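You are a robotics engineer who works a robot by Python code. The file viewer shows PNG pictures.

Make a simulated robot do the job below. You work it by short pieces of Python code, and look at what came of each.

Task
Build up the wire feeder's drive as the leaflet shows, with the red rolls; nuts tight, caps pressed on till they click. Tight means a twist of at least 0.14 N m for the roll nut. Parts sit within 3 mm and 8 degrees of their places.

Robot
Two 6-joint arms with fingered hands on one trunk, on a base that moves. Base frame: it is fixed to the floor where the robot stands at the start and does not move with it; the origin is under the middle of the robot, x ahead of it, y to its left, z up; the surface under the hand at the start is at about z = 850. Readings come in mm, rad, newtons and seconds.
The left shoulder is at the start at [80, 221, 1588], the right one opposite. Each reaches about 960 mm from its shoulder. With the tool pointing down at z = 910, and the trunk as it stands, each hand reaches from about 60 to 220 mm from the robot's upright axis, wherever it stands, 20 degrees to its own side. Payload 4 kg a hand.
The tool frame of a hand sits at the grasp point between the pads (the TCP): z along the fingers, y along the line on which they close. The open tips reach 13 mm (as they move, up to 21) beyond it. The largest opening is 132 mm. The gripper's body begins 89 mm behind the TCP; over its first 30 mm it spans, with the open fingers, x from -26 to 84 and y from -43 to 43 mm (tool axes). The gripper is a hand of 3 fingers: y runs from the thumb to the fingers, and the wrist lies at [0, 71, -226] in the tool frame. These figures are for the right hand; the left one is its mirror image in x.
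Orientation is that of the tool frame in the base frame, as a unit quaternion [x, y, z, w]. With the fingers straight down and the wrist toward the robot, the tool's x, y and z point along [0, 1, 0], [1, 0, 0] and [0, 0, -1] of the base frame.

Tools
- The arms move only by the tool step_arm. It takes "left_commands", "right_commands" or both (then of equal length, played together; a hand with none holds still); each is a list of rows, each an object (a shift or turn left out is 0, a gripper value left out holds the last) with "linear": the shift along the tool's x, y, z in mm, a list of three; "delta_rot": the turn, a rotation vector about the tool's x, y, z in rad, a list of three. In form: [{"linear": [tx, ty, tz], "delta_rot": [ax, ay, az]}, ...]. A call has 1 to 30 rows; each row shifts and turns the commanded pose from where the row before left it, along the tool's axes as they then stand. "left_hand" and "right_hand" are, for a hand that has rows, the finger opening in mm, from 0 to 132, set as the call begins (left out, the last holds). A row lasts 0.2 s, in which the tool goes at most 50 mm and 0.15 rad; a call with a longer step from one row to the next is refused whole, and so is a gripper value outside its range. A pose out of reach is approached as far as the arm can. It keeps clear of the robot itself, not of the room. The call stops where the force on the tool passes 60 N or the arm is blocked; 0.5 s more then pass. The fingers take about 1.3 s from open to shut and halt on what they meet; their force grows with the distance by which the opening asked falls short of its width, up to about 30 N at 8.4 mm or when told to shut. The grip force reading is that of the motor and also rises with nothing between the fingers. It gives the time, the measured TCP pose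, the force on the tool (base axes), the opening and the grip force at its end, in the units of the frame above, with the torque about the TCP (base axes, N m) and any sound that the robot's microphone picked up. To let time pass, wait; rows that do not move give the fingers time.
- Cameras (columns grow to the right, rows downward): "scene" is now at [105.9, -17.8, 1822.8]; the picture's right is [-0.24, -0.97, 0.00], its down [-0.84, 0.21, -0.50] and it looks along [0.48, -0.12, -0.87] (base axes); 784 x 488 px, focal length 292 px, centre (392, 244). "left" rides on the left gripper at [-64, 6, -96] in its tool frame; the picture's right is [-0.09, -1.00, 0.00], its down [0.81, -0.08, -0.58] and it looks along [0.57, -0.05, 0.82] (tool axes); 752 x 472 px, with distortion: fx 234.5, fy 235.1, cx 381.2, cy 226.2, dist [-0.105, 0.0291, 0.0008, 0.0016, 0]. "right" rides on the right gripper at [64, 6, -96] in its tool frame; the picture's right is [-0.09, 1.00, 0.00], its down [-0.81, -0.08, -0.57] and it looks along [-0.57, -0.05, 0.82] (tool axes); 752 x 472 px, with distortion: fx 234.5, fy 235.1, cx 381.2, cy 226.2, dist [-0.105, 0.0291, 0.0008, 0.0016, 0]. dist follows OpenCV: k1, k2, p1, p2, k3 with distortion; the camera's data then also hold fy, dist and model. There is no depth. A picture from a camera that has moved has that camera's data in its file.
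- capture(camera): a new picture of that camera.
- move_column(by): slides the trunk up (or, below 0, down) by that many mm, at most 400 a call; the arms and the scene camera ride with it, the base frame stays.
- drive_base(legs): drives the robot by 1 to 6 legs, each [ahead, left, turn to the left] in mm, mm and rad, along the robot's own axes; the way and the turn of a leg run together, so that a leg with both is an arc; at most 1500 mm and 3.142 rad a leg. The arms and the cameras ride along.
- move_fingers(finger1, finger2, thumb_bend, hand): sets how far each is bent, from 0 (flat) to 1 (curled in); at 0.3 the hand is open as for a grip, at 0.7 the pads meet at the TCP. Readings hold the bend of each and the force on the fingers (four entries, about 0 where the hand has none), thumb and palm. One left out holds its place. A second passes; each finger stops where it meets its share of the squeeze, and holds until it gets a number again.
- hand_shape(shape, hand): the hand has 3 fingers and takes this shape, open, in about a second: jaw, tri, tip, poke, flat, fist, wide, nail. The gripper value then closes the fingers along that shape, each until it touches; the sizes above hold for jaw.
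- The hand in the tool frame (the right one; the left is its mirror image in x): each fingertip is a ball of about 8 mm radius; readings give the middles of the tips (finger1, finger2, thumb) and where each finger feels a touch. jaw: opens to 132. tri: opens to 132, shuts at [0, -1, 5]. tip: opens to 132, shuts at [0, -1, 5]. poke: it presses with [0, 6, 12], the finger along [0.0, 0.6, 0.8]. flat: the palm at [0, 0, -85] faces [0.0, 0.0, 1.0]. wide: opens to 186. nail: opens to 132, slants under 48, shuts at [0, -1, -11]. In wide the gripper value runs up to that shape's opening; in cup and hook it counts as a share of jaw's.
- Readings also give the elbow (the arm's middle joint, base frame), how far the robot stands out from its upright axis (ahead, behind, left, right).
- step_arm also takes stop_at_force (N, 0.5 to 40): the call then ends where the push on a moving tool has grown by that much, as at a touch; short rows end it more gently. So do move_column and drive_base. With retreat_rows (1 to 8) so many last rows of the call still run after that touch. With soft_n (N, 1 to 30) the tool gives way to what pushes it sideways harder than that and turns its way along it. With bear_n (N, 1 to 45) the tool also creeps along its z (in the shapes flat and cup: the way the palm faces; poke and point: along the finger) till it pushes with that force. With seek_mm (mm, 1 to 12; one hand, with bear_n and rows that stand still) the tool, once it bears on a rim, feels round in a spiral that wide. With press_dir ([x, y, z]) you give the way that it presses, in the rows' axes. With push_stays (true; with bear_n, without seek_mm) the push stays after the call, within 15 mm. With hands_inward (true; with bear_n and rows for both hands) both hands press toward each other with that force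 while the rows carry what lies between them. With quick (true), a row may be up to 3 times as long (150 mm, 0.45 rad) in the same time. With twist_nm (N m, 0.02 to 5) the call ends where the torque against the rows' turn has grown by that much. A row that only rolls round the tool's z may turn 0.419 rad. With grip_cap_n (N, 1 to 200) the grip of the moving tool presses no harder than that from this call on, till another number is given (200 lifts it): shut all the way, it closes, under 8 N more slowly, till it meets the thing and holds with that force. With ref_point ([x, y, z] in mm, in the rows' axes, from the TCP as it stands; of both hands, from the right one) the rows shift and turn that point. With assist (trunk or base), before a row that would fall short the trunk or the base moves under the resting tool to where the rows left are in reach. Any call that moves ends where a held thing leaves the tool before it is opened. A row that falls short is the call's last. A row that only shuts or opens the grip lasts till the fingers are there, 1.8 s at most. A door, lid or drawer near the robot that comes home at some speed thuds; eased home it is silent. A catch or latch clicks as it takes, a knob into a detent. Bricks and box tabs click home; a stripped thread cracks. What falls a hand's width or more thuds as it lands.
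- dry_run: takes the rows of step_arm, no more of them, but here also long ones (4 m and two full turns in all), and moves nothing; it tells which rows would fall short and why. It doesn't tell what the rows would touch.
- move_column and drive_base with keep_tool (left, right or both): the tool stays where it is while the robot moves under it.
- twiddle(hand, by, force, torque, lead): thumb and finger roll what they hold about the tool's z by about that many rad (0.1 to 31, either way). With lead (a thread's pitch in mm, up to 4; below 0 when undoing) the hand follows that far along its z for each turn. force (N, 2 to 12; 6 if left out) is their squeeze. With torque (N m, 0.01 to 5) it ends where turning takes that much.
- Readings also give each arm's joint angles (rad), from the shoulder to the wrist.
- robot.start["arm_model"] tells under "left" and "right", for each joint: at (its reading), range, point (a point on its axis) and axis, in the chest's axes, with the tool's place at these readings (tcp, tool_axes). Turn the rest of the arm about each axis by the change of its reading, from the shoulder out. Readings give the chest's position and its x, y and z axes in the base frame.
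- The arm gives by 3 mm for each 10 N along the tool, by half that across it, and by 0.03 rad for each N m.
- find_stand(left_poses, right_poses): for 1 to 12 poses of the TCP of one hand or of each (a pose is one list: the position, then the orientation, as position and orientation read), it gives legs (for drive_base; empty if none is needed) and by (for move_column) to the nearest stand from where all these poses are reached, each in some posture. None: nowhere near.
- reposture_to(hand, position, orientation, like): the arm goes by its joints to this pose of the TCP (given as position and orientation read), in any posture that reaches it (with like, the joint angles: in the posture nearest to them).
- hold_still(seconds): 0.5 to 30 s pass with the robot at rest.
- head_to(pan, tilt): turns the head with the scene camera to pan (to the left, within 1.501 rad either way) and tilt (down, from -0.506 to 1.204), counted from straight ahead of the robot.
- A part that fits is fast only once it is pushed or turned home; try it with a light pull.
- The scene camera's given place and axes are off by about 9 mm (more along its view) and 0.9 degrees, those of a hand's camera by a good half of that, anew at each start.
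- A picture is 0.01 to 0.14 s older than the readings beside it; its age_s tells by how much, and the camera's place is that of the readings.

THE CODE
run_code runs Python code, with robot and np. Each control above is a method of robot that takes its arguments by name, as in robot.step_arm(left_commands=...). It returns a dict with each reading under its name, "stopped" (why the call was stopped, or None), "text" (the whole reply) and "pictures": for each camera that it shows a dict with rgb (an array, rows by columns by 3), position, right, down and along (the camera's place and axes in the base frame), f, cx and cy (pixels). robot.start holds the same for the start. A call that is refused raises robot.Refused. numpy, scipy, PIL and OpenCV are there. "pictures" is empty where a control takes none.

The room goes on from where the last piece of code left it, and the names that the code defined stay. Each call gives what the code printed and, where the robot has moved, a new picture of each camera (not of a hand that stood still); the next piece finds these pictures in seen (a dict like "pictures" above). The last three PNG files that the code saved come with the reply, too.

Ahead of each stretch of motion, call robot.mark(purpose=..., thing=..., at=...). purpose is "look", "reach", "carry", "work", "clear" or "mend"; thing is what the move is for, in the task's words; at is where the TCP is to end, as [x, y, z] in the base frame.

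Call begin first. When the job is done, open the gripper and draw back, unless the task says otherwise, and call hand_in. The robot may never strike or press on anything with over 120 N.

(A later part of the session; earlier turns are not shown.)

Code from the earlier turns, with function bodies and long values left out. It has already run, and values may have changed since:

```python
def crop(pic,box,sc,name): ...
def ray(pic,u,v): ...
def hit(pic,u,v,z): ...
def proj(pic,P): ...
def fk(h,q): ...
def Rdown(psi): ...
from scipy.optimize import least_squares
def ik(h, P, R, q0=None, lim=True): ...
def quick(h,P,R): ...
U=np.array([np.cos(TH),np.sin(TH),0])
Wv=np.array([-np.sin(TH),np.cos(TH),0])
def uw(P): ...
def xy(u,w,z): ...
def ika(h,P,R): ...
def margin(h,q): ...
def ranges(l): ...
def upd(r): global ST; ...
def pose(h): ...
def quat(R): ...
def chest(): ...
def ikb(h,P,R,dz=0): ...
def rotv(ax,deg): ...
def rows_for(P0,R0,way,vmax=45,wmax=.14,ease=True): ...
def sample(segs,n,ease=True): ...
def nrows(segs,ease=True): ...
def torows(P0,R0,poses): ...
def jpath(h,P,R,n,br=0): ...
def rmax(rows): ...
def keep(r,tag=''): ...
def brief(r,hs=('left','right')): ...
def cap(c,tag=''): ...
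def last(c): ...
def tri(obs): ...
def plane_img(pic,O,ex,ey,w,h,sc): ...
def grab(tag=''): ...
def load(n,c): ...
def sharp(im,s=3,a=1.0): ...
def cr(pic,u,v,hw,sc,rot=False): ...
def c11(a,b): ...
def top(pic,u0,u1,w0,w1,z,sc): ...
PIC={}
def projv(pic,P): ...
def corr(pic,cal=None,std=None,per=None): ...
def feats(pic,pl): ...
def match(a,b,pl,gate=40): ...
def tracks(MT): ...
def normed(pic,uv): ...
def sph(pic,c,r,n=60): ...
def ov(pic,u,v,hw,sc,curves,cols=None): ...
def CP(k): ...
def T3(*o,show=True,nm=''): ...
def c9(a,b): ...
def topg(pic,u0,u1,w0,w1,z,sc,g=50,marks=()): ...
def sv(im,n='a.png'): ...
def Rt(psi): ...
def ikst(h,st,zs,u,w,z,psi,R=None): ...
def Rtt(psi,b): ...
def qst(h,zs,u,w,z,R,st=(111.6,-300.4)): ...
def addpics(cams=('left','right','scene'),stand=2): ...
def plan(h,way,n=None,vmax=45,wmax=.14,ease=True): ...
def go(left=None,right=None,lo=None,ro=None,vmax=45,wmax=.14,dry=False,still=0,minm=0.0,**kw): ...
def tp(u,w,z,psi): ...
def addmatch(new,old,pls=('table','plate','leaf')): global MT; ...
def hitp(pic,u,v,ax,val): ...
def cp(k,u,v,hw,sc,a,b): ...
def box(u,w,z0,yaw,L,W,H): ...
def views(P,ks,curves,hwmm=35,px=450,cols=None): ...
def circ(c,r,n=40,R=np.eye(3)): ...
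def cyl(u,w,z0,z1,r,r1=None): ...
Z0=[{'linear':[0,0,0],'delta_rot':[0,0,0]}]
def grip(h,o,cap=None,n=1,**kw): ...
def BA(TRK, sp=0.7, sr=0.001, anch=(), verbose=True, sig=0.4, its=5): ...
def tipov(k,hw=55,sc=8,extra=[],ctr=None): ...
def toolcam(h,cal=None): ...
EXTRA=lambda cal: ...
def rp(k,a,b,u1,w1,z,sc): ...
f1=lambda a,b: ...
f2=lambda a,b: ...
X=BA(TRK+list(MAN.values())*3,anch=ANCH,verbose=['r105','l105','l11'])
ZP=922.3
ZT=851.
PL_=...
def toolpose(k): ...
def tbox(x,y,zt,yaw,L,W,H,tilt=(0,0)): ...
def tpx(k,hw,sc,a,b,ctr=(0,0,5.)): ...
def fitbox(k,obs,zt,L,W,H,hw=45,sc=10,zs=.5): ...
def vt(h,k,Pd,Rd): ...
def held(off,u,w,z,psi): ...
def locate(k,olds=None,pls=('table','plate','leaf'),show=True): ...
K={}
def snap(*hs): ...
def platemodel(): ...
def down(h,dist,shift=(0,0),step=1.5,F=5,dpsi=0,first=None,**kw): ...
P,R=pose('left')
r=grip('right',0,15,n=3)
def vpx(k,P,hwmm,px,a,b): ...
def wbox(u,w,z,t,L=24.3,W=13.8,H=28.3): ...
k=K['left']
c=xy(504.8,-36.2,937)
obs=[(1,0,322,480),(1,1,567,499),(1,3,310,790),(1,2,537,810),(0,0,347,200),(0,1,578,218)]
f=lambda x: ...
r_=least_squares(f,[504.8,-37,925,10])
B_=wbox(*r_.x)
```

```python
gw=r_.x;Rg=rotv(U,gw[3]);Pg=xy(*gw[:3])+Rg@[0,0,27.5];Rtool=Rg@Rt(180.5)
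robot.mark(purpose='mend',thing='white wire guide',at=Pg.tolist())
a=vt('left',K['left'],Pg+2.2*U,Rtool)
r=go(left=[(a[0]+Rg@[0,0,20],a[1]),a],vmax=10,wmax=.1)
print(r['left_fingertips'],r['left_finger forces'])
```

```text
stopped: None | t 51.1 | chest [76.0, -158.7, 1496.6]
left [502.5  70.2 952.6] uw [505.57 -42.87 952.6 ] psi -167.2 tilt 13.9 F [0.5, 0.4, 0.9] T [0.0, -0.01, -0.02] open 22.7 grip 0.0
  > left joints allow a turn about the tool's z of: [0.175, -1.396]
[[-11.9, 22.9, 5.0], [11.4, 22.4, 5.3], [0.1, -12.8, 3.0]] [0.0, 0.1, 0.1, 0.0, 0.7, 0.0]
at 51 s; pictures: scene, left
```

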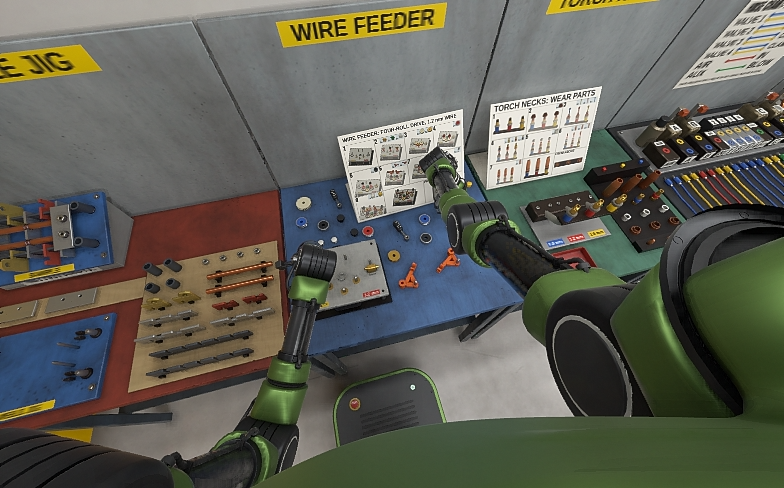

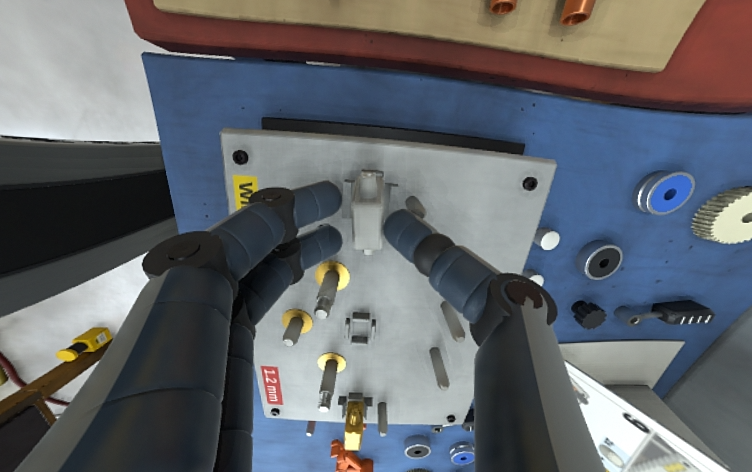

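```python
snap('left');k2=K['left']
sv(np.hstack([views(c,[k2],B_,28,900),views(c,[k2],[],28,900)]))
```

```text
pics ['l112', 's112']
l112 n 287 med 0.15 corr [ 1.66  0.58 -0.56] sd [0.12 0.14 0.13] | tool [506.98 -42.77 952.69] psi 180.0 z-axis [ 0.04 13.75]
at 51 s; pictures: a.png
```

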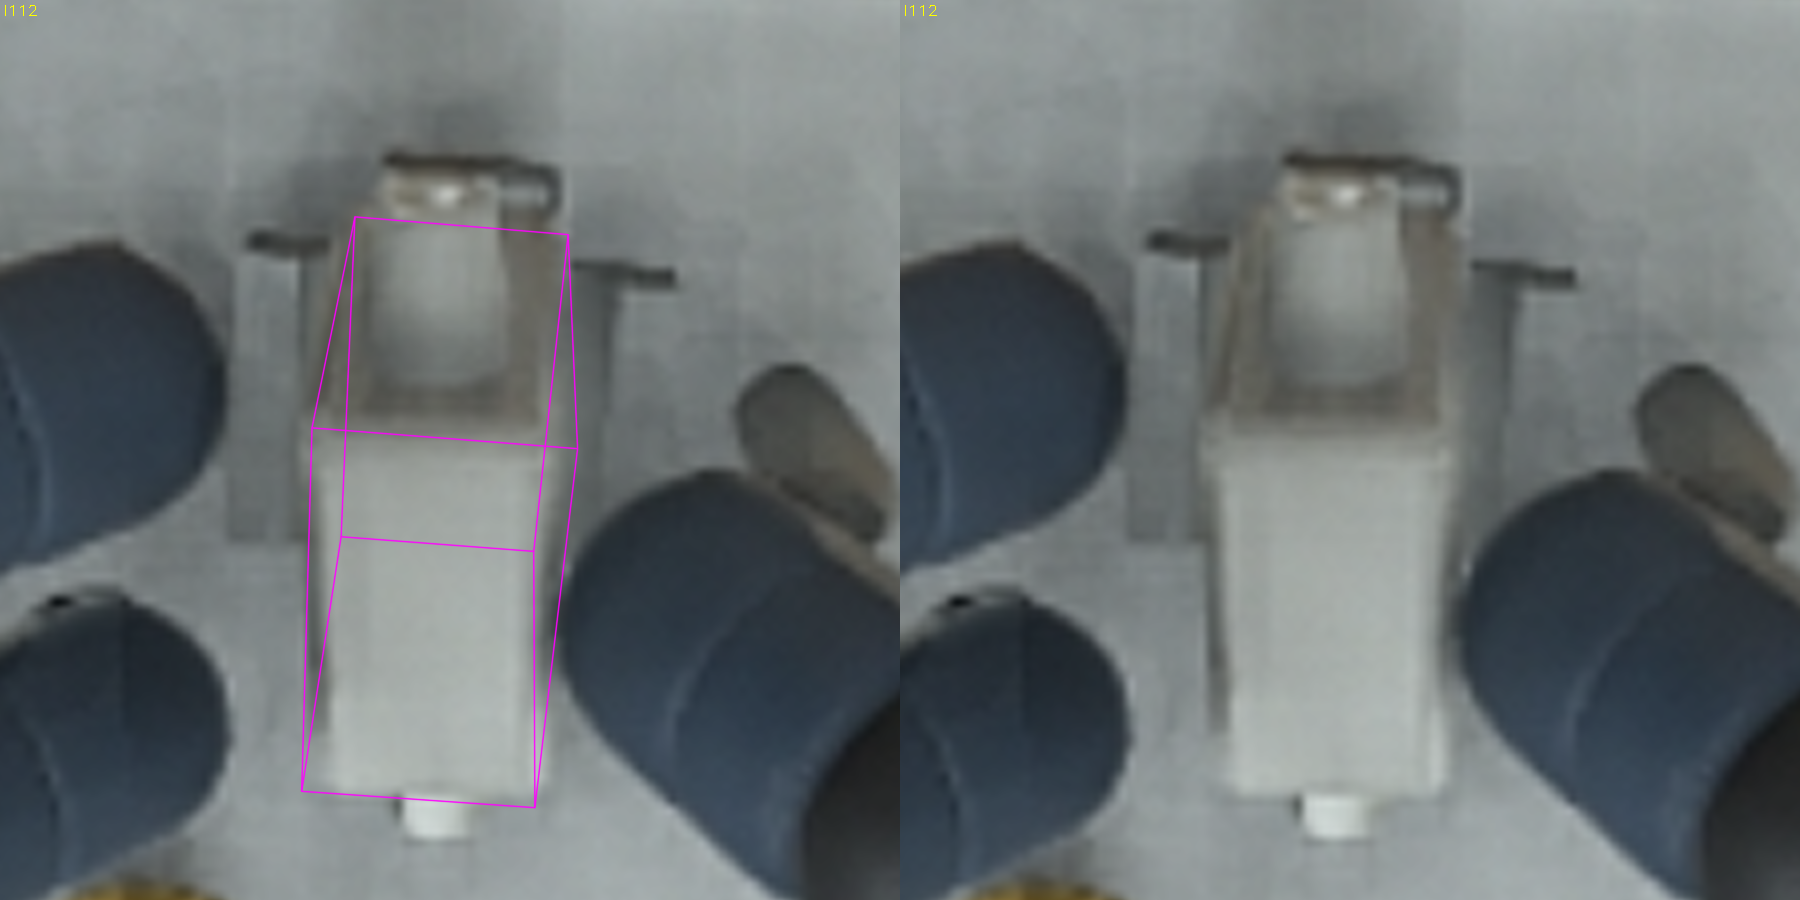

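```python
P,R=pose('left');rows=torows(P,R,[(P-2.2*U+0.8*Wv,R)])+Z0*2
r=keep(robot.step_arm(left_commands=rows,left_hand=0,grip_cap_n=12));brief(r,('left',));print(r['left_fingertips'],r['left_finger forces'])
```

```text
stopped: None | t 52.2 | chest [76.2, -158.5, 1496.5]
left [502.6  71.5 951.4] uw [505.95 -41.63 951.4 ] psi -167.2 tilt 13.7 F [-0.8, -0.2, -0.4] T [0.04, 0.01, -0.03] open 10.5 grip 11.3
  > left joints allow a turn about the tool's z of: [0.175, -1.396]
[[-12.5, 17.8, 4.7], [11.6, 18.1, 4.8], [-0.1, -7.6, 2.9]] [6.0, 5.4, 0.1, 0.0, 11.5, 0.1]
at 52 s; pictures: scene, left
```

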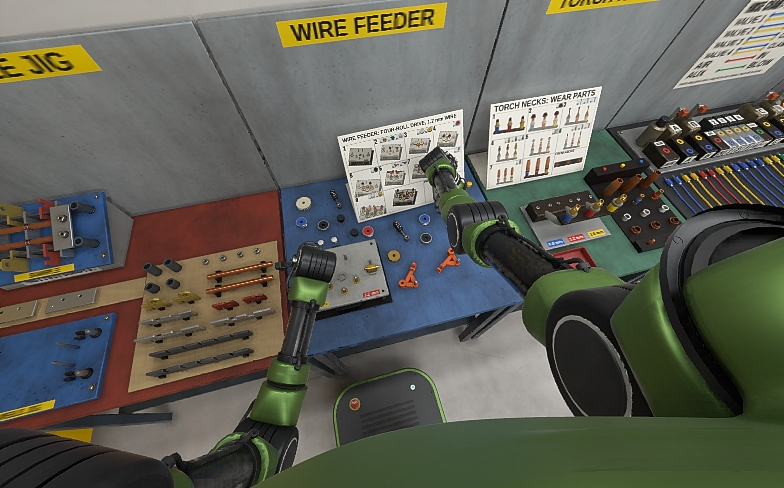

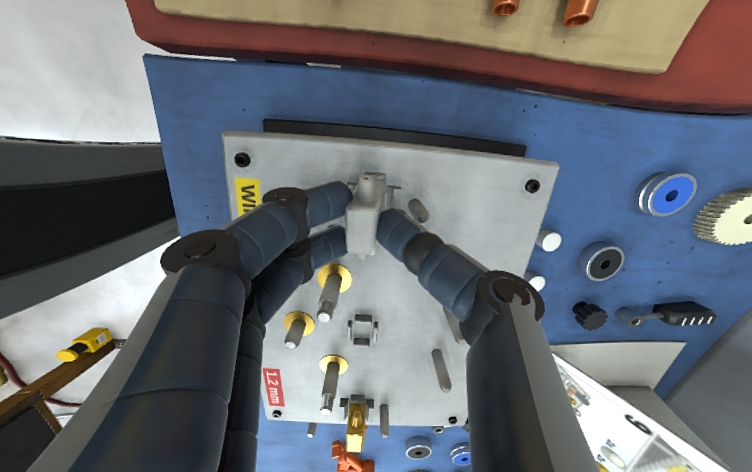

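```python
snap('left');k2=K['left']
sv(np.hstack([views(c,[k2],B_,28,900),views(c,[k2],[],28,900)]))
```

```text
pics ['l113', 's113']
l113 n 357 med 0.13 corr [0.27 0.97 0.44] sd [0.09 0.1  0.09] | tool [505.35 -41.51 951.84] psi 180.0 z-axis [ 0.09 13.68]
at 52 s; pictures: a.png
```

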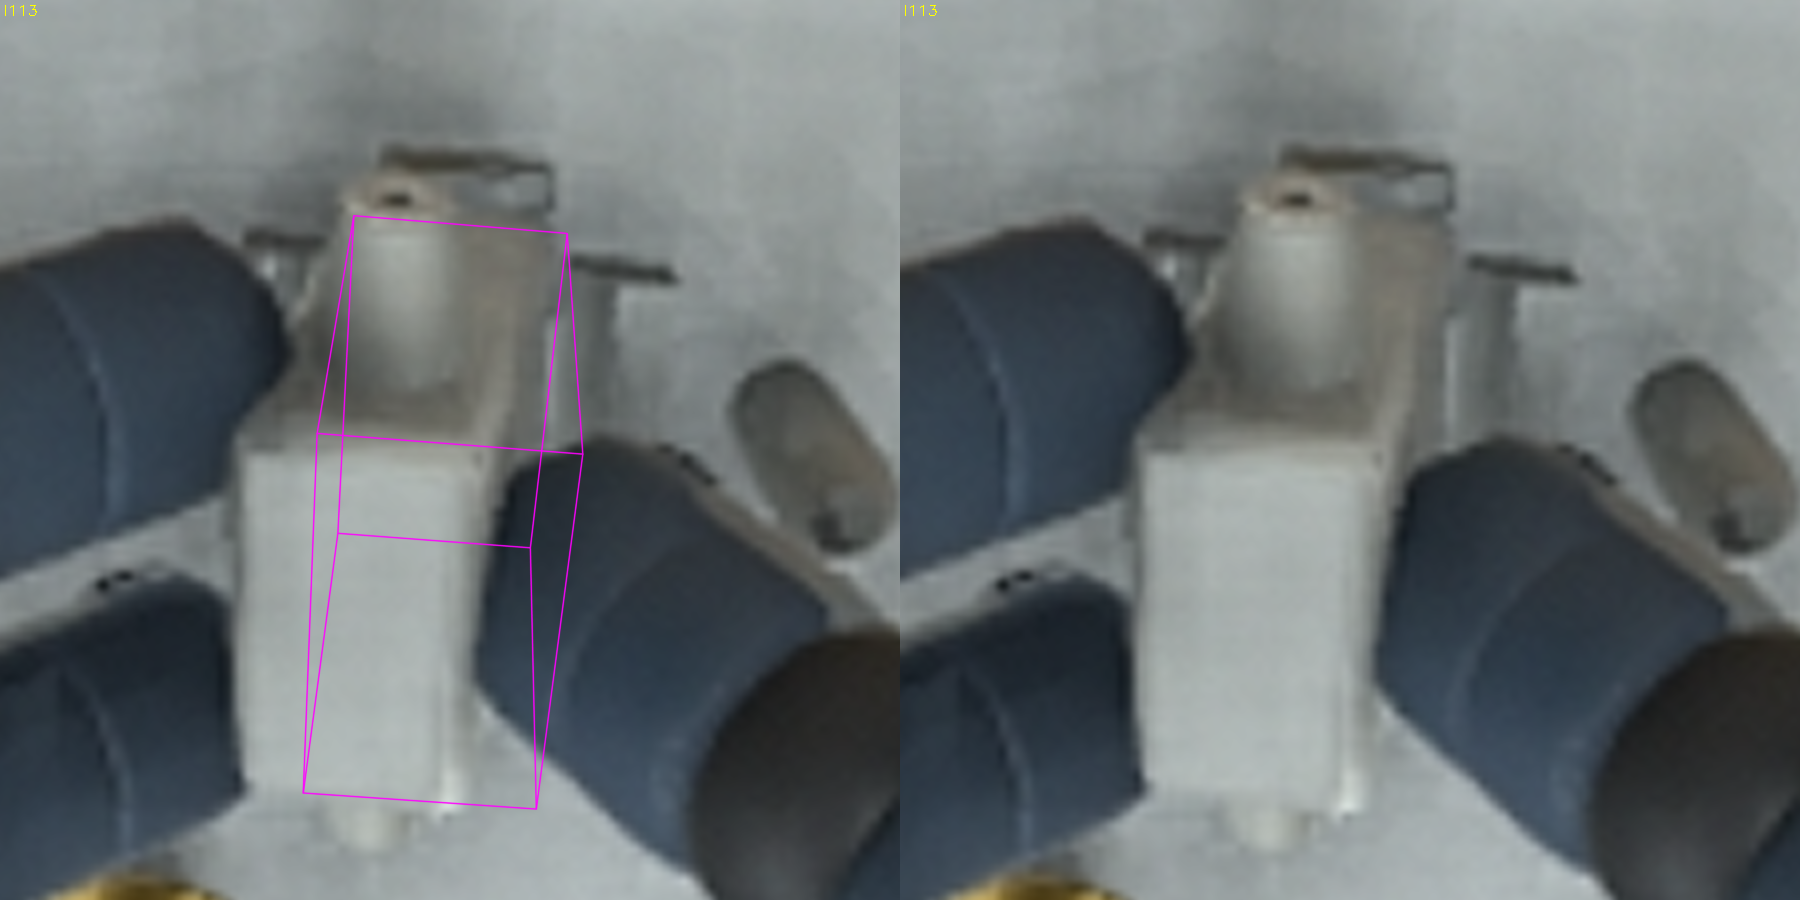

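```python
P,R=pose('left');P1=P+4.3*U
corner=xy(504.4,-47.2,922.6)   # low foot edge now
Pv,Rv=toolpose(K['left']);offv=P-Pv
def about(tilt,wc,zc):
    Q=rotv(U,tilt-gw[3]);return (xy(504.5,wc,zc)+Q@(P1-offv-corner)+offv,Q@R)
way=[(P1,R),about(8,-48.9,925),about(0,-49.2,925)]
for w_ in way:print(uw(w_[0]))
r=go(left=way,vmax=2.5,wmax=.05,stop_at_force=8);print(r['left_fingertips'],r['left_finger forces'])
```

```text
[510.25 -41.63 951.4 ]
[510.35 -40.46 953.09]
[510.35 -36.87 951.62]
stopped: None | t 54.3 | chest [75.6, -158.6, 1496.6]
left [503.6  76.5 951.3] uw [508.03 -36.97 951.3 ] psi -167.1 tilt 0.1 F [-1.4, 0.2, 1.5] T [0.01, 0.01, -0.03] open 9.7 grip 11.8
  > left joints allow a turn about the tool's z of: [0.0, -1.571]
[[-11.7, 17.0, 5.6], [11.6, 18.1, 4.8], [0.5, -8.1, 4.3]] [6.3, 5.7, 0.1, 0.1, 11.0, 0.1]
at 54 s; pictures: scene, left
```

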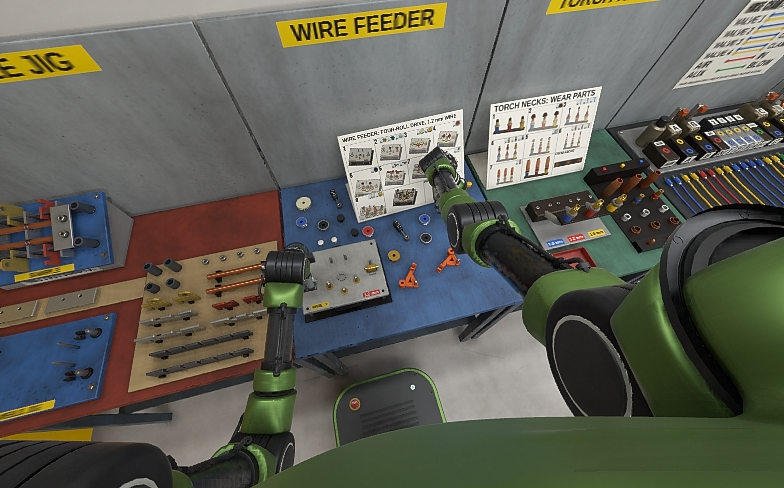

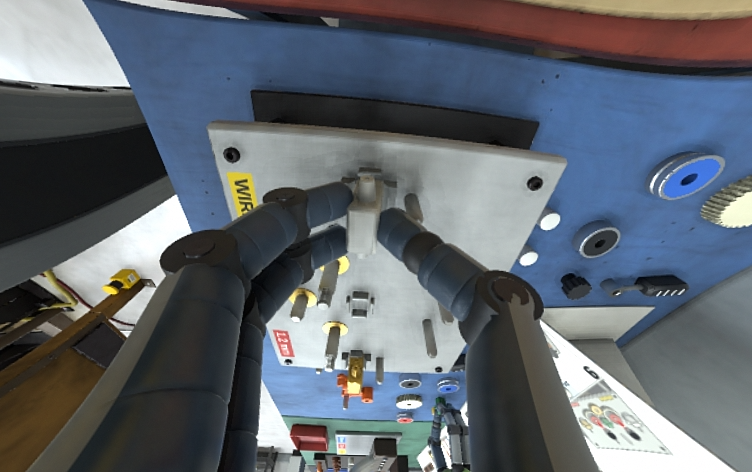

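```python
snap('left');k2=K['left']
sv(np.hstack([views(c,[k2],wbox(504.5,-36.4,ZP,0),28,900),views(c,[k2],[],28,900)]))
```

```text
pics ['l114', 's114']
l114 n 399 med 0.12 corr [ 0.91  1.04 -0.76] sd [0.07 0.05 0.1 ] | tool [508.08 -37.37 952.12] psi 180.2 z-axis [0.1  0.03]
at 54 s; pictures: a.png
```

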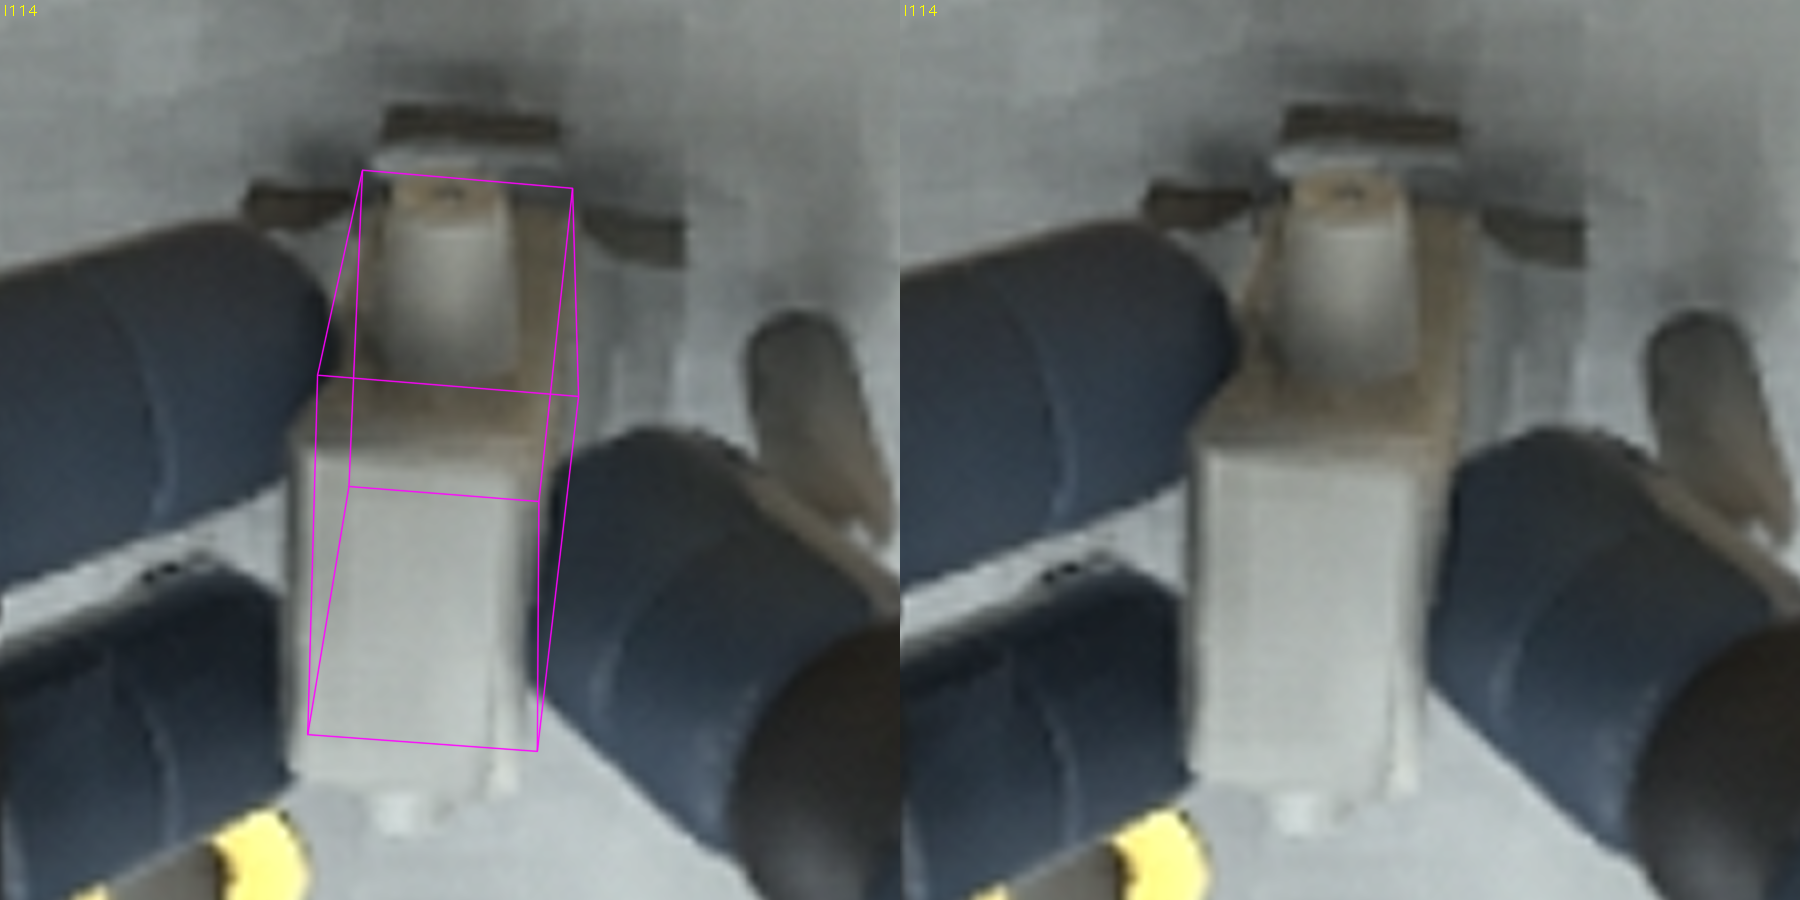

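```python
def bear(h,F,n=6,**kw):
    P,_=pose(h);r=keep(robot.step_arm(**{h+'_commands':Z0*n},bear_n=F,**kw));brief(r,(h,));print('  sank',P[2]-pose(h)[0][2],'ff',r[h+'_finger forces']);return r
robot.mark(purpose='work',thing='white wire guide',at=(pose('left')[0]-[0,0,3]).tolist())
r=bear('left',6)
```

```text
stopped: None | t 55.7 | chest [74.6, -159.2, 1498.6]
left [503.3  77.4 947.7] uw [507.94 -36.03 947.7 ] psi -167.1 tilt 0.3 F [-2.1, 0.5, 6.0] T [0.0, -0.02, -0.04] open 9.8 grip 12.5
  > left joints allow a turn about the tool's z of: [0.0, -1.571]
  sank 3.599999999999909 ff [7.1, 6.3, 0.0, 0.1, 17.8, 0.0]
at 56 s; pictures: scene, left
```

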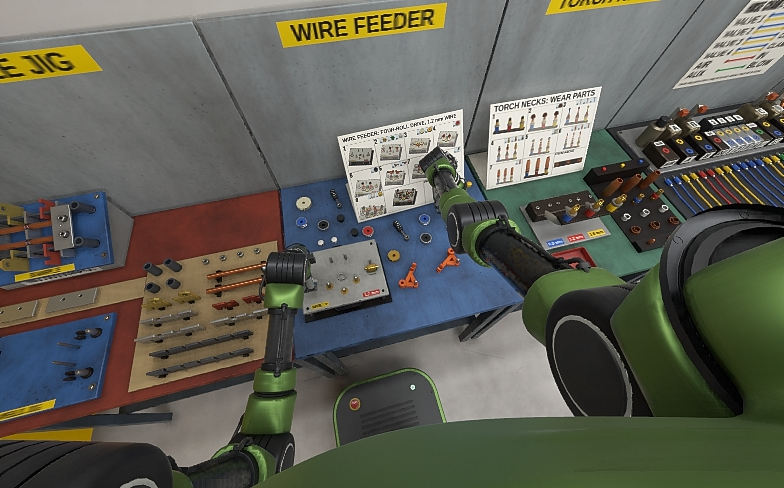

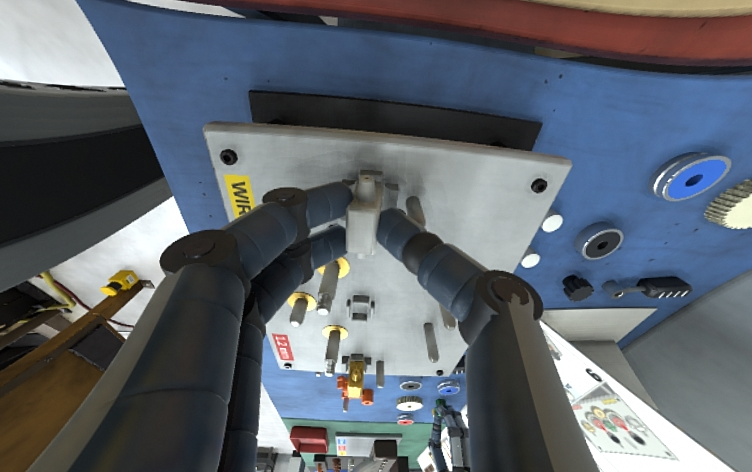

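```python
snap('left');k2=K['left']
sv(np.hstack([views(c,[k2],wbox(504.5,-36.4,ZP,0),28,900),views(c,[k2],[],28,900)]))
```

```text
pics ['l115', 's115']
l115 n 463 med 0.11 corr [-0.15  0.41 -1.  ] sd [0.07 0.05 0.09] | tool [507.59 -37.55 948.64] psi 180.2 z-axis [0.26 0.08]
at 56 s; pictures: a.png
```

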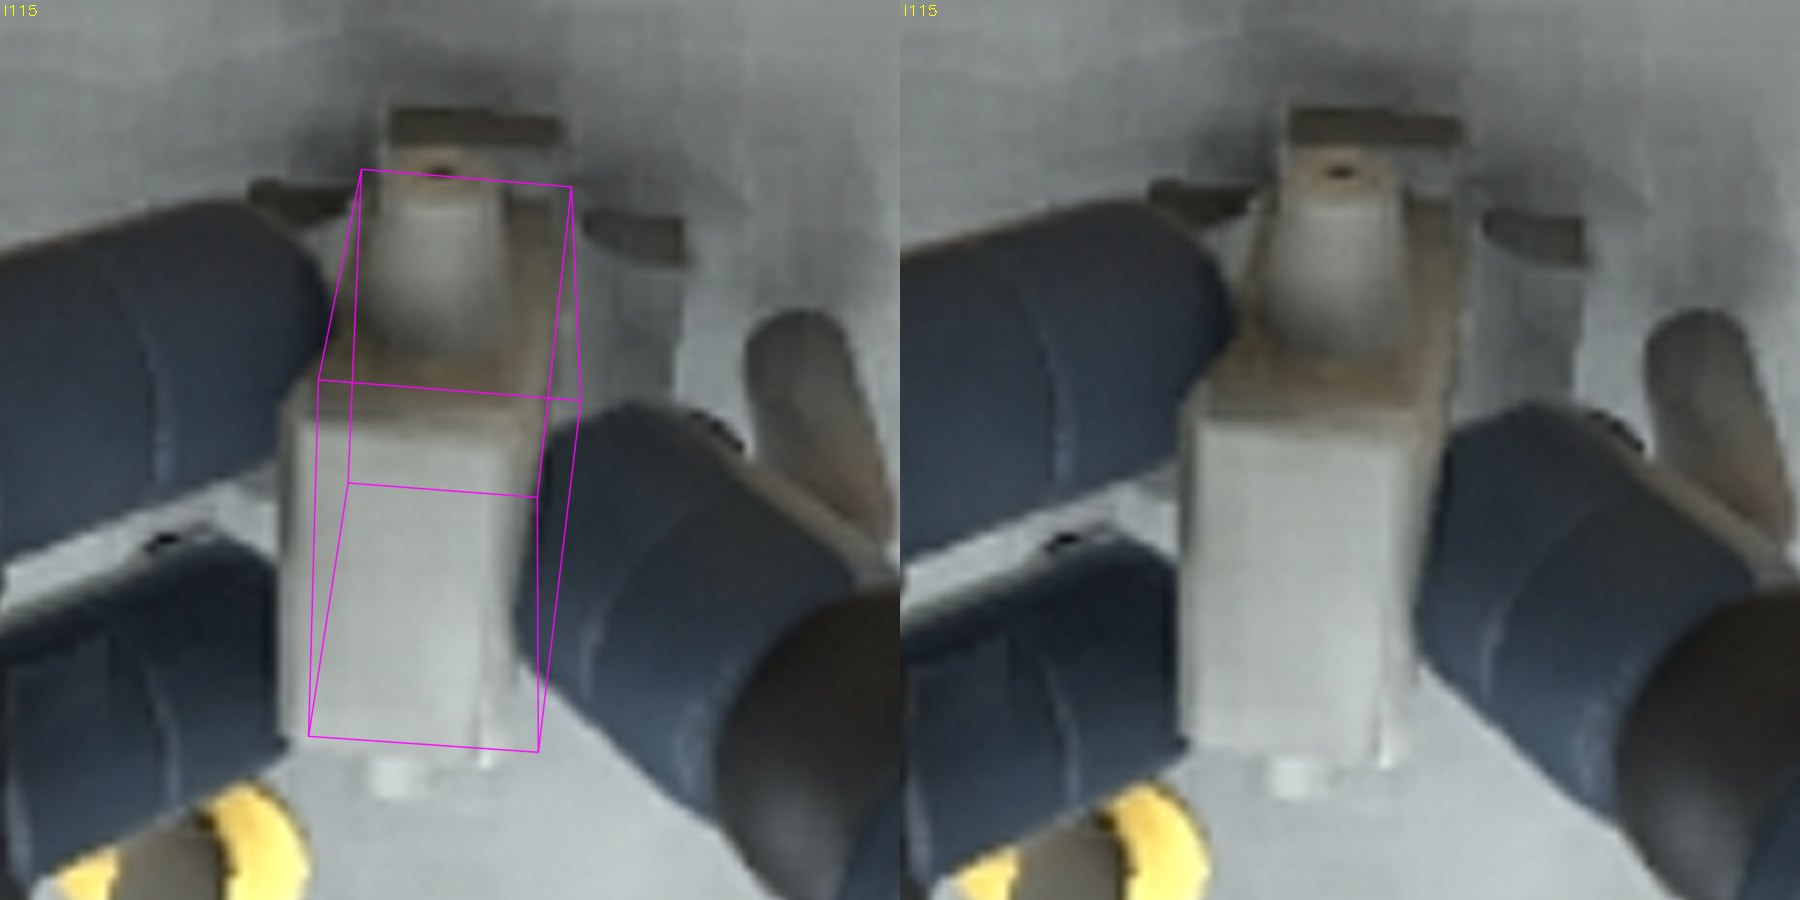

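```python
xg=fitbox(K['right'],[(1,3,287,398),(1,2,592,392),(1,0,305,708),(1,1,572,700),(0,3,310,162)],-1.7,16.5,13.8,28.3)
robot.mark(purpose='clear',thing='white wire guide',at=(pose('left')[0]+[0,0,45]).tolist())
r=keep(robot.move_fingers(finger1=0.6,finger2=0.6,hand='left'));print(r['left_fingertips'],r['left_finger forces'])
P,R=pose('left');r=go(left=[(P+[0,0,45],R)],vmax=13)
```

```text
x y zt yaw L W [-1.98 -0.76 -1.71  4.65 17.18 13.83] res [-0.17  0.2  -0.59  0.47 -0.22 -0.47  0.64  0.08  0.46 -0.4  -0.02  0.68  0.03]
[[-11.5, 24.7, 5.0], [12.6, 25.4, 4.6], [-0.7, -5.6, 3.2]] [0.1, 0.2, 0.0, 0.0, 1.9, 0.0]
stopped: None | t 58.4 | chest [76.6, -157.6, 1497.4]
left [503.4  76.8 991.9] uw [507.91 -36.64 991.9 ] psi -166.9 tilt 0.2 F [0.7, -0.7, -0.2] T [0.0, -0.01, -0.04] open 18.8 grip 0.0
  > left joints allow a turn about the tool's z of: [0.0, -1.396]
at 58 s; pictures: scene, left
```

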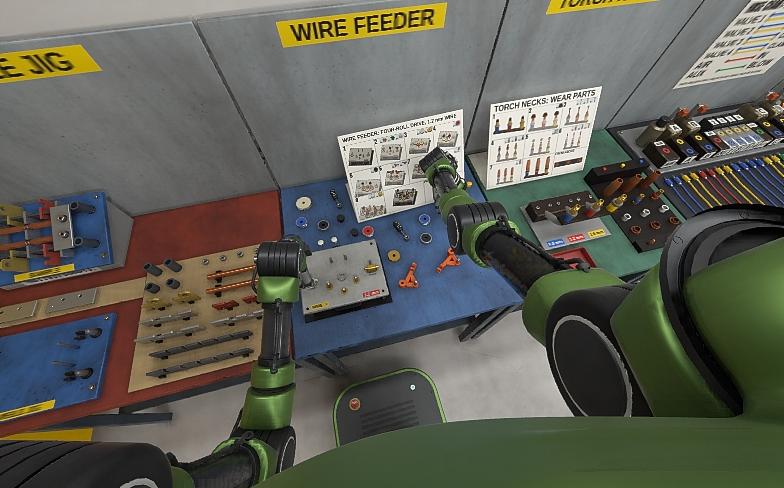

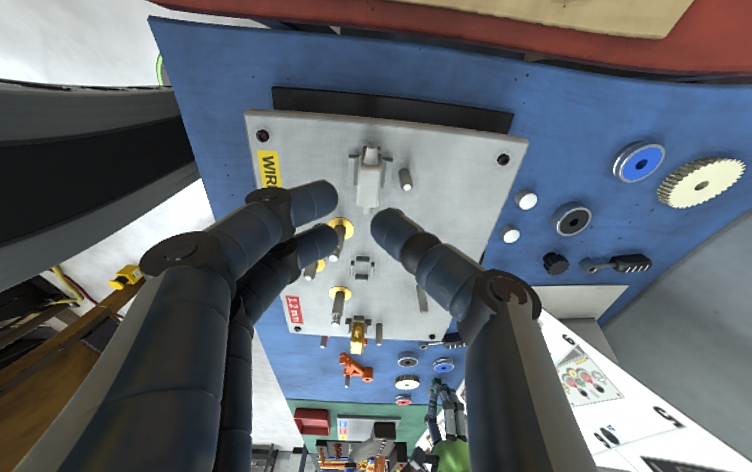

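```python
snap('left');k2=K['left']
sv(np.hstack([views(c,[k2],wbox(504.5,-36.4,ZP,0),28,700),tipov(K['right'],35,10,tbox(*xg,28.3))]))
sv(np.vstack([views(xy(852,-37,860),['l105','l108','l111','r7'],cyl(852,-37,ZT,867,28.5)+[circ(xy(852,-37,867),4)],42),views(xy(618,-537,860),['r109','r111','r100','r104'],cyl(618,-537,ZT,867,28.5)+[circ(xy(618,-537,867),4)],42),views(xy(563,-304,860),['r101','r104','r105','r7'],cyl(563,-304,ZT,867,20.5)+[circ(xy(563,-304,867),4)],42)]),'b.png')
```

```text
pics ['l116', 's116']
l116 n 487 med 0.12 corr [ 1.75  0.37 -0.78] sd [0.08 0.09 0.11] | tool [508.52 -37.63 991.6 ] psi 180.3 z-axis [0.11 0.03]
at 58 s; pictures: a.png, b.png
```

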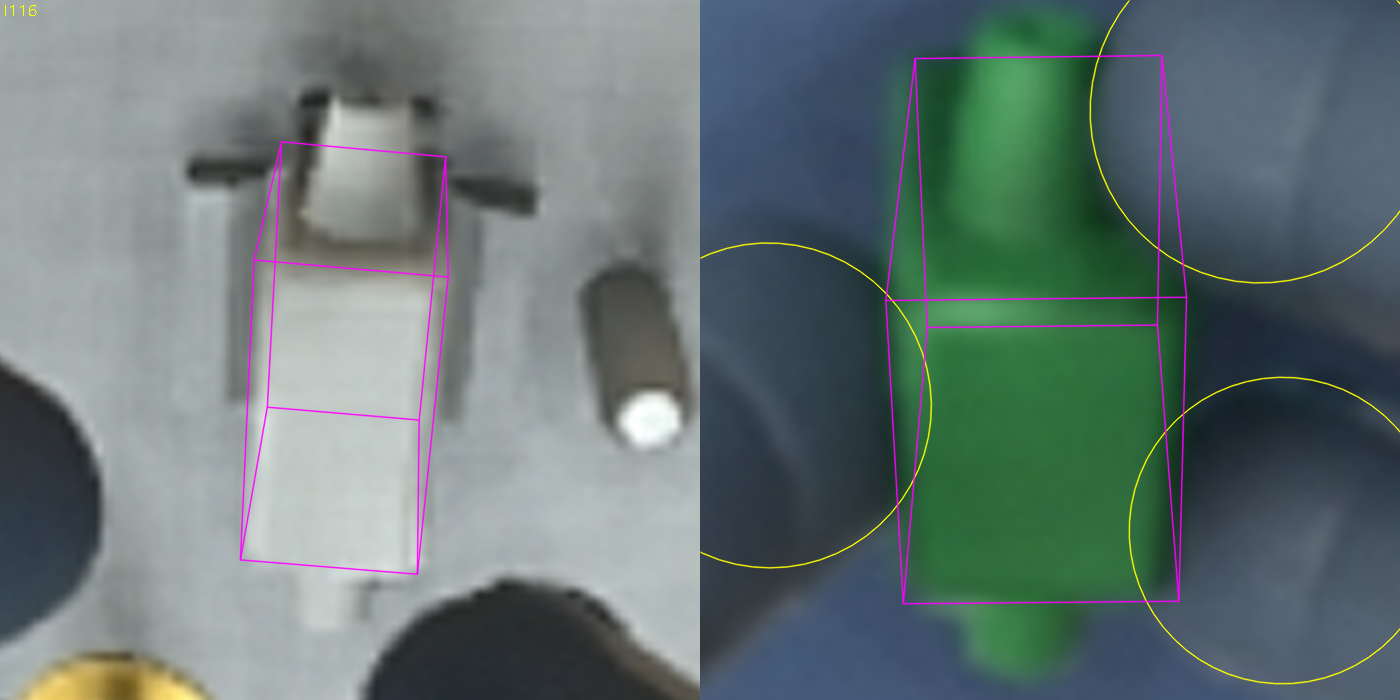

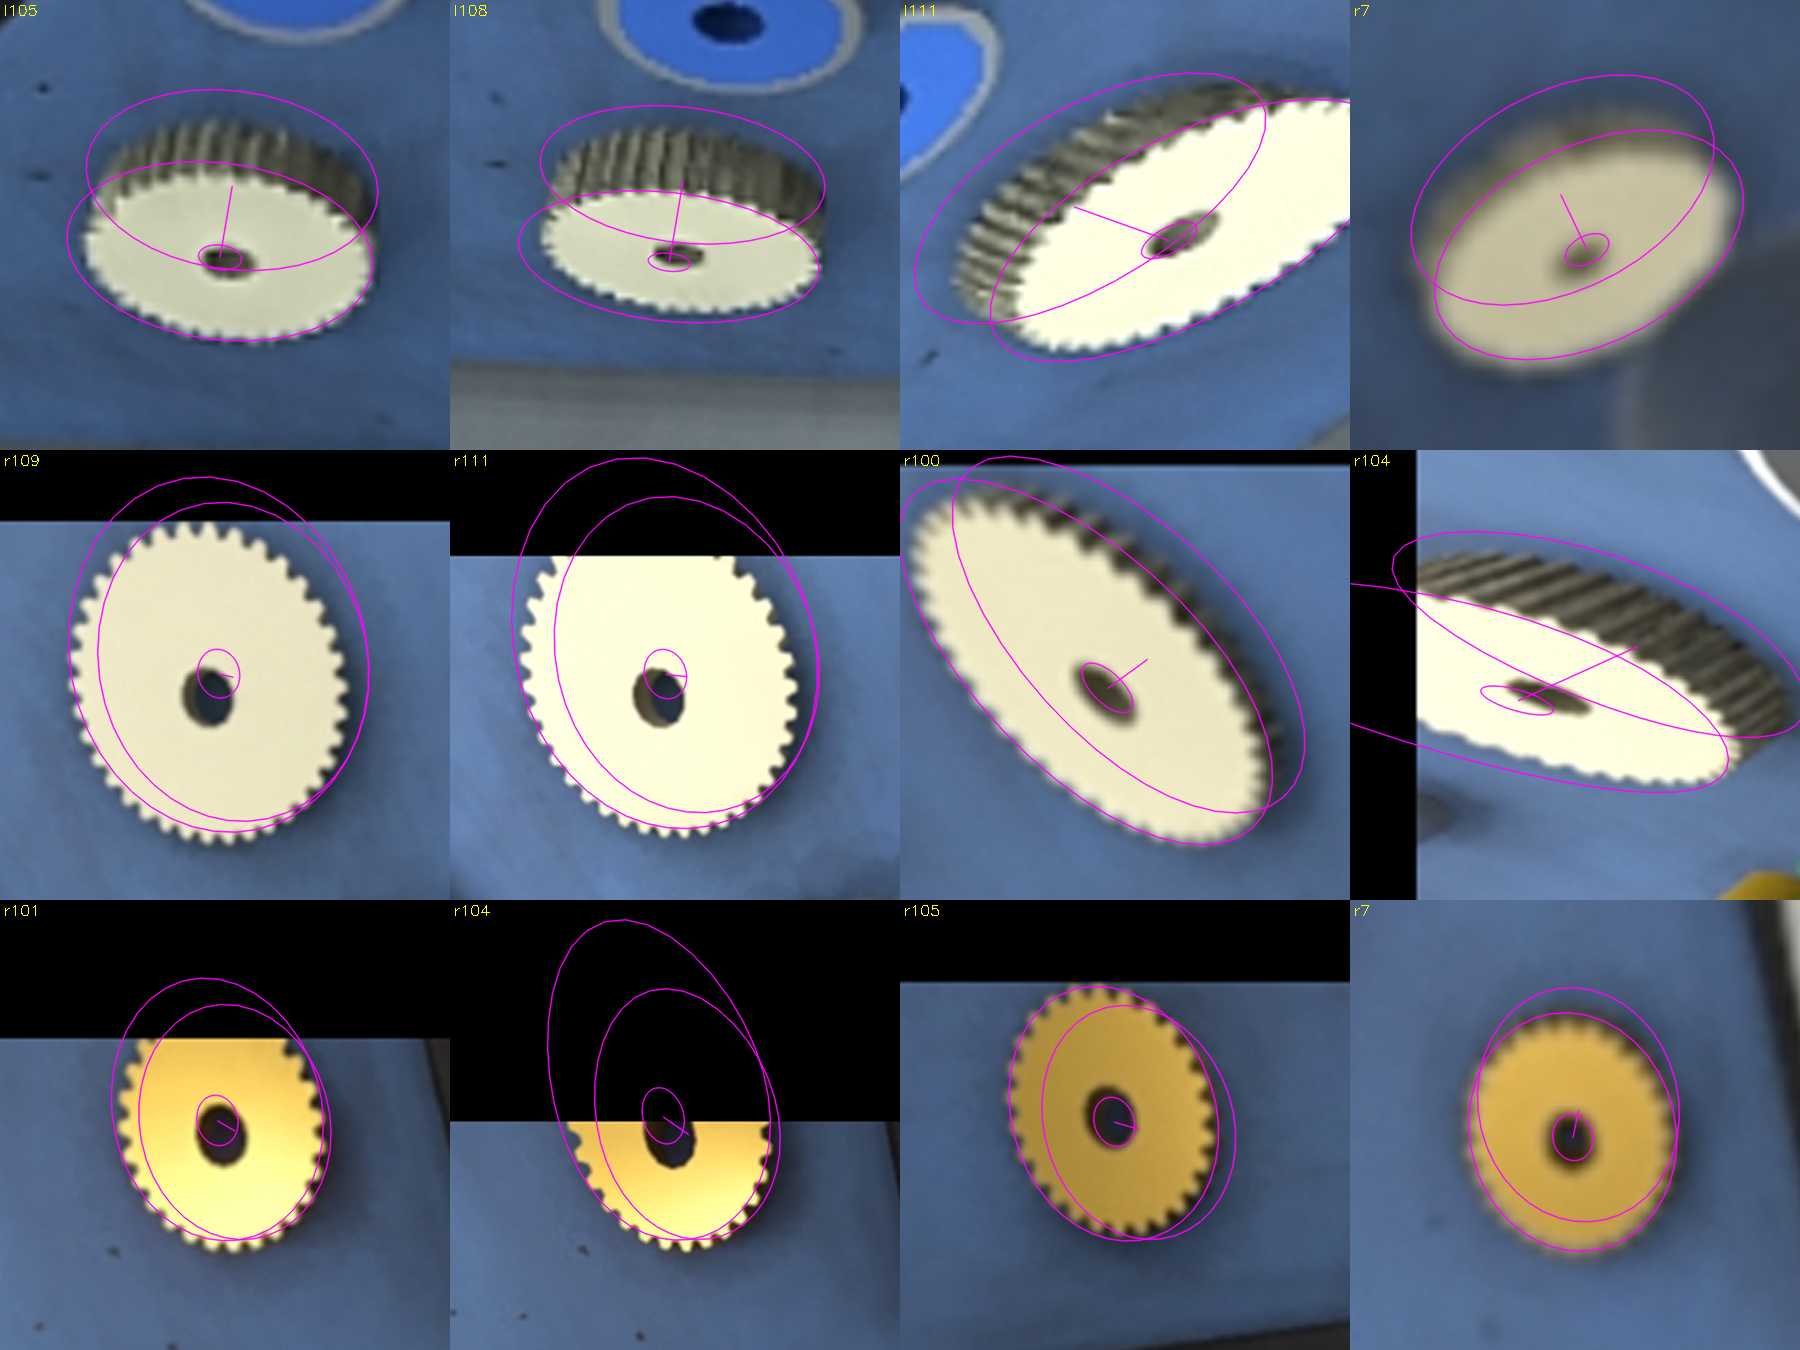

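```python
def T3v(P,hwmm,px,obs,nm=''):
    return uw(T3(*[(k,*vpx(k,P,hwmm,px,a%px,b%px)) for k,a,b in obs],nm=nm))
PT={}
PT['gearL']=T3v(xy(852,-37,860),42,450,[('l105',229,262),('l108',679,255),('l111',1183,234),('r7',1580,263)],'gearL')
PT['gearR']=T3v(xy(618,-537,860),42,450,[('r109',208,697),('r111',659,698),('r100',1106,693),('r104',1549,697)],'gearR')
PT['pinion']=T3v(xy(563,-304,860),42,450,[('r101',221,1135),('r105',1110,1117),('r7',1572,1142)],'pinion')
for dz in(-150,-170,-190,-210):
    print(dz,[[ (np.round(o[0][0][3],2),o[0][1]) if o else None for o in [ikb('left',*tp(*PT['gearL'][:2],z,ps),dz)]] for z in(865,930) for ps in(186,195)],[ikb(h,*tp(*a),dz)[0][1] for h,a in[('left',(483.7,-88,985,175)),('right',(483.7,-167,985,185)),('right',(458,-128,985,185)),('right',(565,-303,985,165)),('right',(620,-537,930,140))]])
sv(topg(CP('l105'),800,1020,-120,60,852,3.5,20))
```

```text
gearL [858.54 -36.25 863.57] [0.09, 0.65, 0.36, 0.37]
gearR [ 620.15 -541.43  862.74] [0.06, 0.25, 0.17, 0.18]
pinion [ 564.77 -305.12  863.04] [0.16, 0.22, 0.1]
-150 [[None], [None], [(np.float64(0.61), np.float64(0.16))], [(np.float64(0.56), np.float64(0.38))]] [np.float64(0.08), np.float64(0.23), np.float64(0.22), np.float64(0.23), np.float64(0.26)]
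-170 [[None], [None], [(np.float64(0.68), np.float64(0.15))], [(np.float64(0.63), np.float64(0.35))]] [np.float64(0.06), np.float64(0.19), np.float64(0.17), np.float64(0.21), np.float64(0.24)]
-190 [[(np.float64(0.49), np.float64(0.19))], [(np.float64(0.41), np.float64(0.38))], [(np.float64(0.73), np.float64(0.14))], [(np.float64(0.69), np.float64(0.33))]] [np.float64(0.05), np.float64(0.14), np.float64(0.11), np.float64(0.17), np.float64(0.23)]
-210 [[(np.float64(0.59), np.float64(0.17))], [(np.float64(0.53), np.float64(0.38))], [(np.float64(0.77), np.float64(0.13))], [(np.float64(0.74), np.float64(0.31))]] [np.float64(0.03), np.float64(0.08), np.float64(0.06), np.float64(0.11), np.float64(0.21)]
at 58 s; pictures: a.png
```

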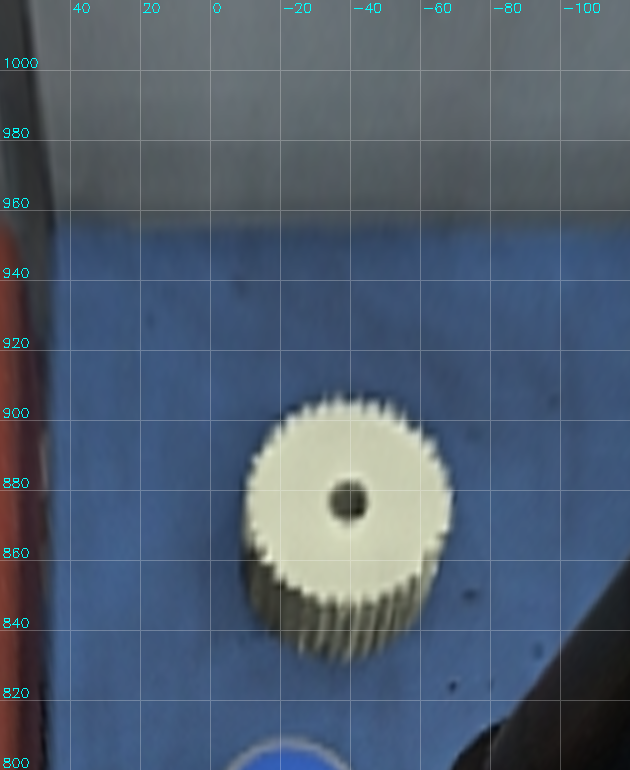

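```python
tb=np.array([uw(x) for x in X]);m=(tb[:,0]>930)&(tb[:,2]>1150)&(abs(tb[:,1]+200)<500);print('wall u',np.percentile(tb[m,0],[10,50,90]))
a=held(xg[:2],*PL_['sockM'],966,180+xg[3])
robot.mark(purpose='carry',thing='green wire guide',at=(a[0]-[0,0,17]).tolist())
Rw=[tp(686,-533,930,76),tp(600,-380,1000,130),(a[0]+[0,0,34],rotv([0,0,1],-5)@a[1]),a];Lw=[tp(680,0,1070,192),tp(830,-30,1120,195)]
r=go(left=Lw,right=Rw,lo=68)
```

```text
wall u [955.29 957.76 962.2 ]
stopped: None | t 63.1 | chest [76.8, -157.7, 1498.8]
left [ 817.1  154.  1118.6] uw [ 830.91  -30.85 1118.6 ] psi -152.5 tilt 0.4 F [-0.2, 0.9, 0.0] T [-0.02, -0.01, -0.01] open 68.3 grip 0.1
right [522.7 -14.1 966.7] uw [ 506.59 -129.55  966.7 ] psi -162.9 tilt 0.2 F [0.4, 0.0, -0.8] T [0.0, 0.0, 0.02] open 10.3 grip 10.7
  > left joints allow a turn about the tool's z of: [0.175, -0.873]
  > right joints allow a turn about the tool's z of: [1.222, -0.349]
at 63 s; pictures: scene, right, left
```

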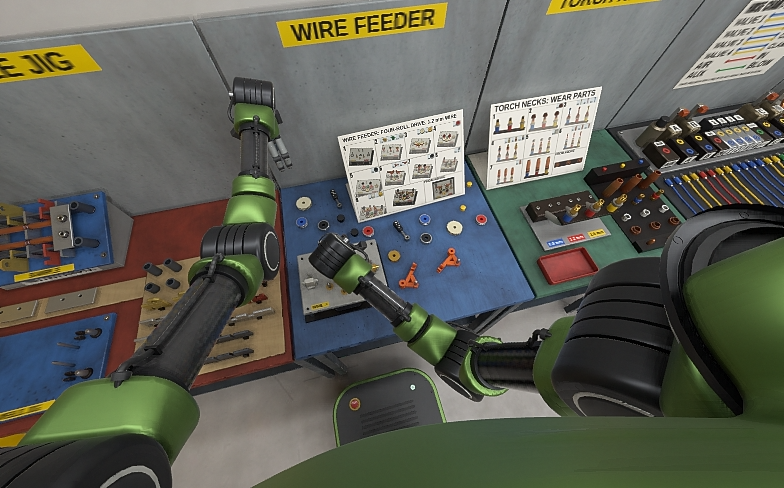

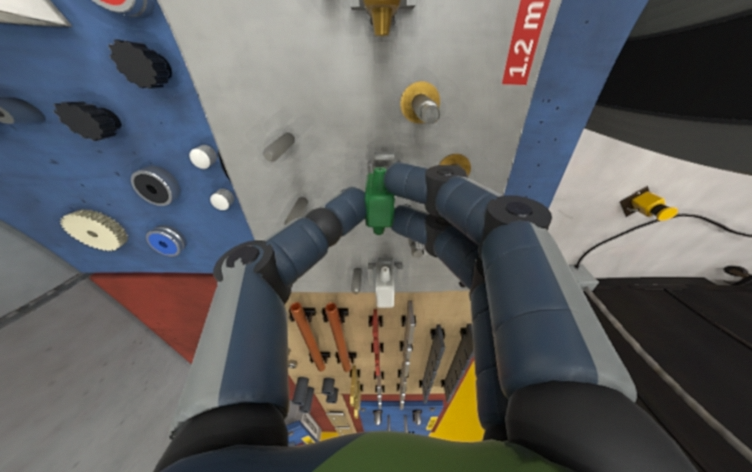

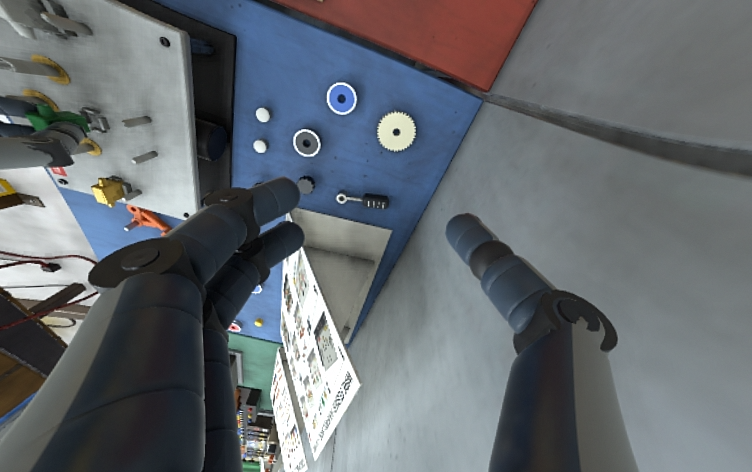

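```python
snap('right','left');k=K['right']
sv(np.hstack([tipov(k,45,10,tbox(*xg,28.3)),tipov(k,45,10)]))
sv(views(xy(504.2,-127.7,925),[k,'l112','l11','r108'],box(504.4,-127.7,ZP,90,17.5,14.3,5),22,470),'b.png')
```

```text
pics ['r117', 'l117', 's117']
r117 n 71 med 0.16 corr [-0.54 -1.31 -0.32] sd [0.4  0.55 0.33] | tool [ 504.93 -128.22  967.45] psi 184.2 z-axis [0.08 0.23]
l117 n 62 med 0.36 corr [-0.06  0.3  -0.03] sd [0.7  0.41 0.61] | tool [ 829.83  -32.36 1119.15] psi 194.7 z-axis [-0.05 -0.37]
at 63 s; pictures: a.png, b.png
```

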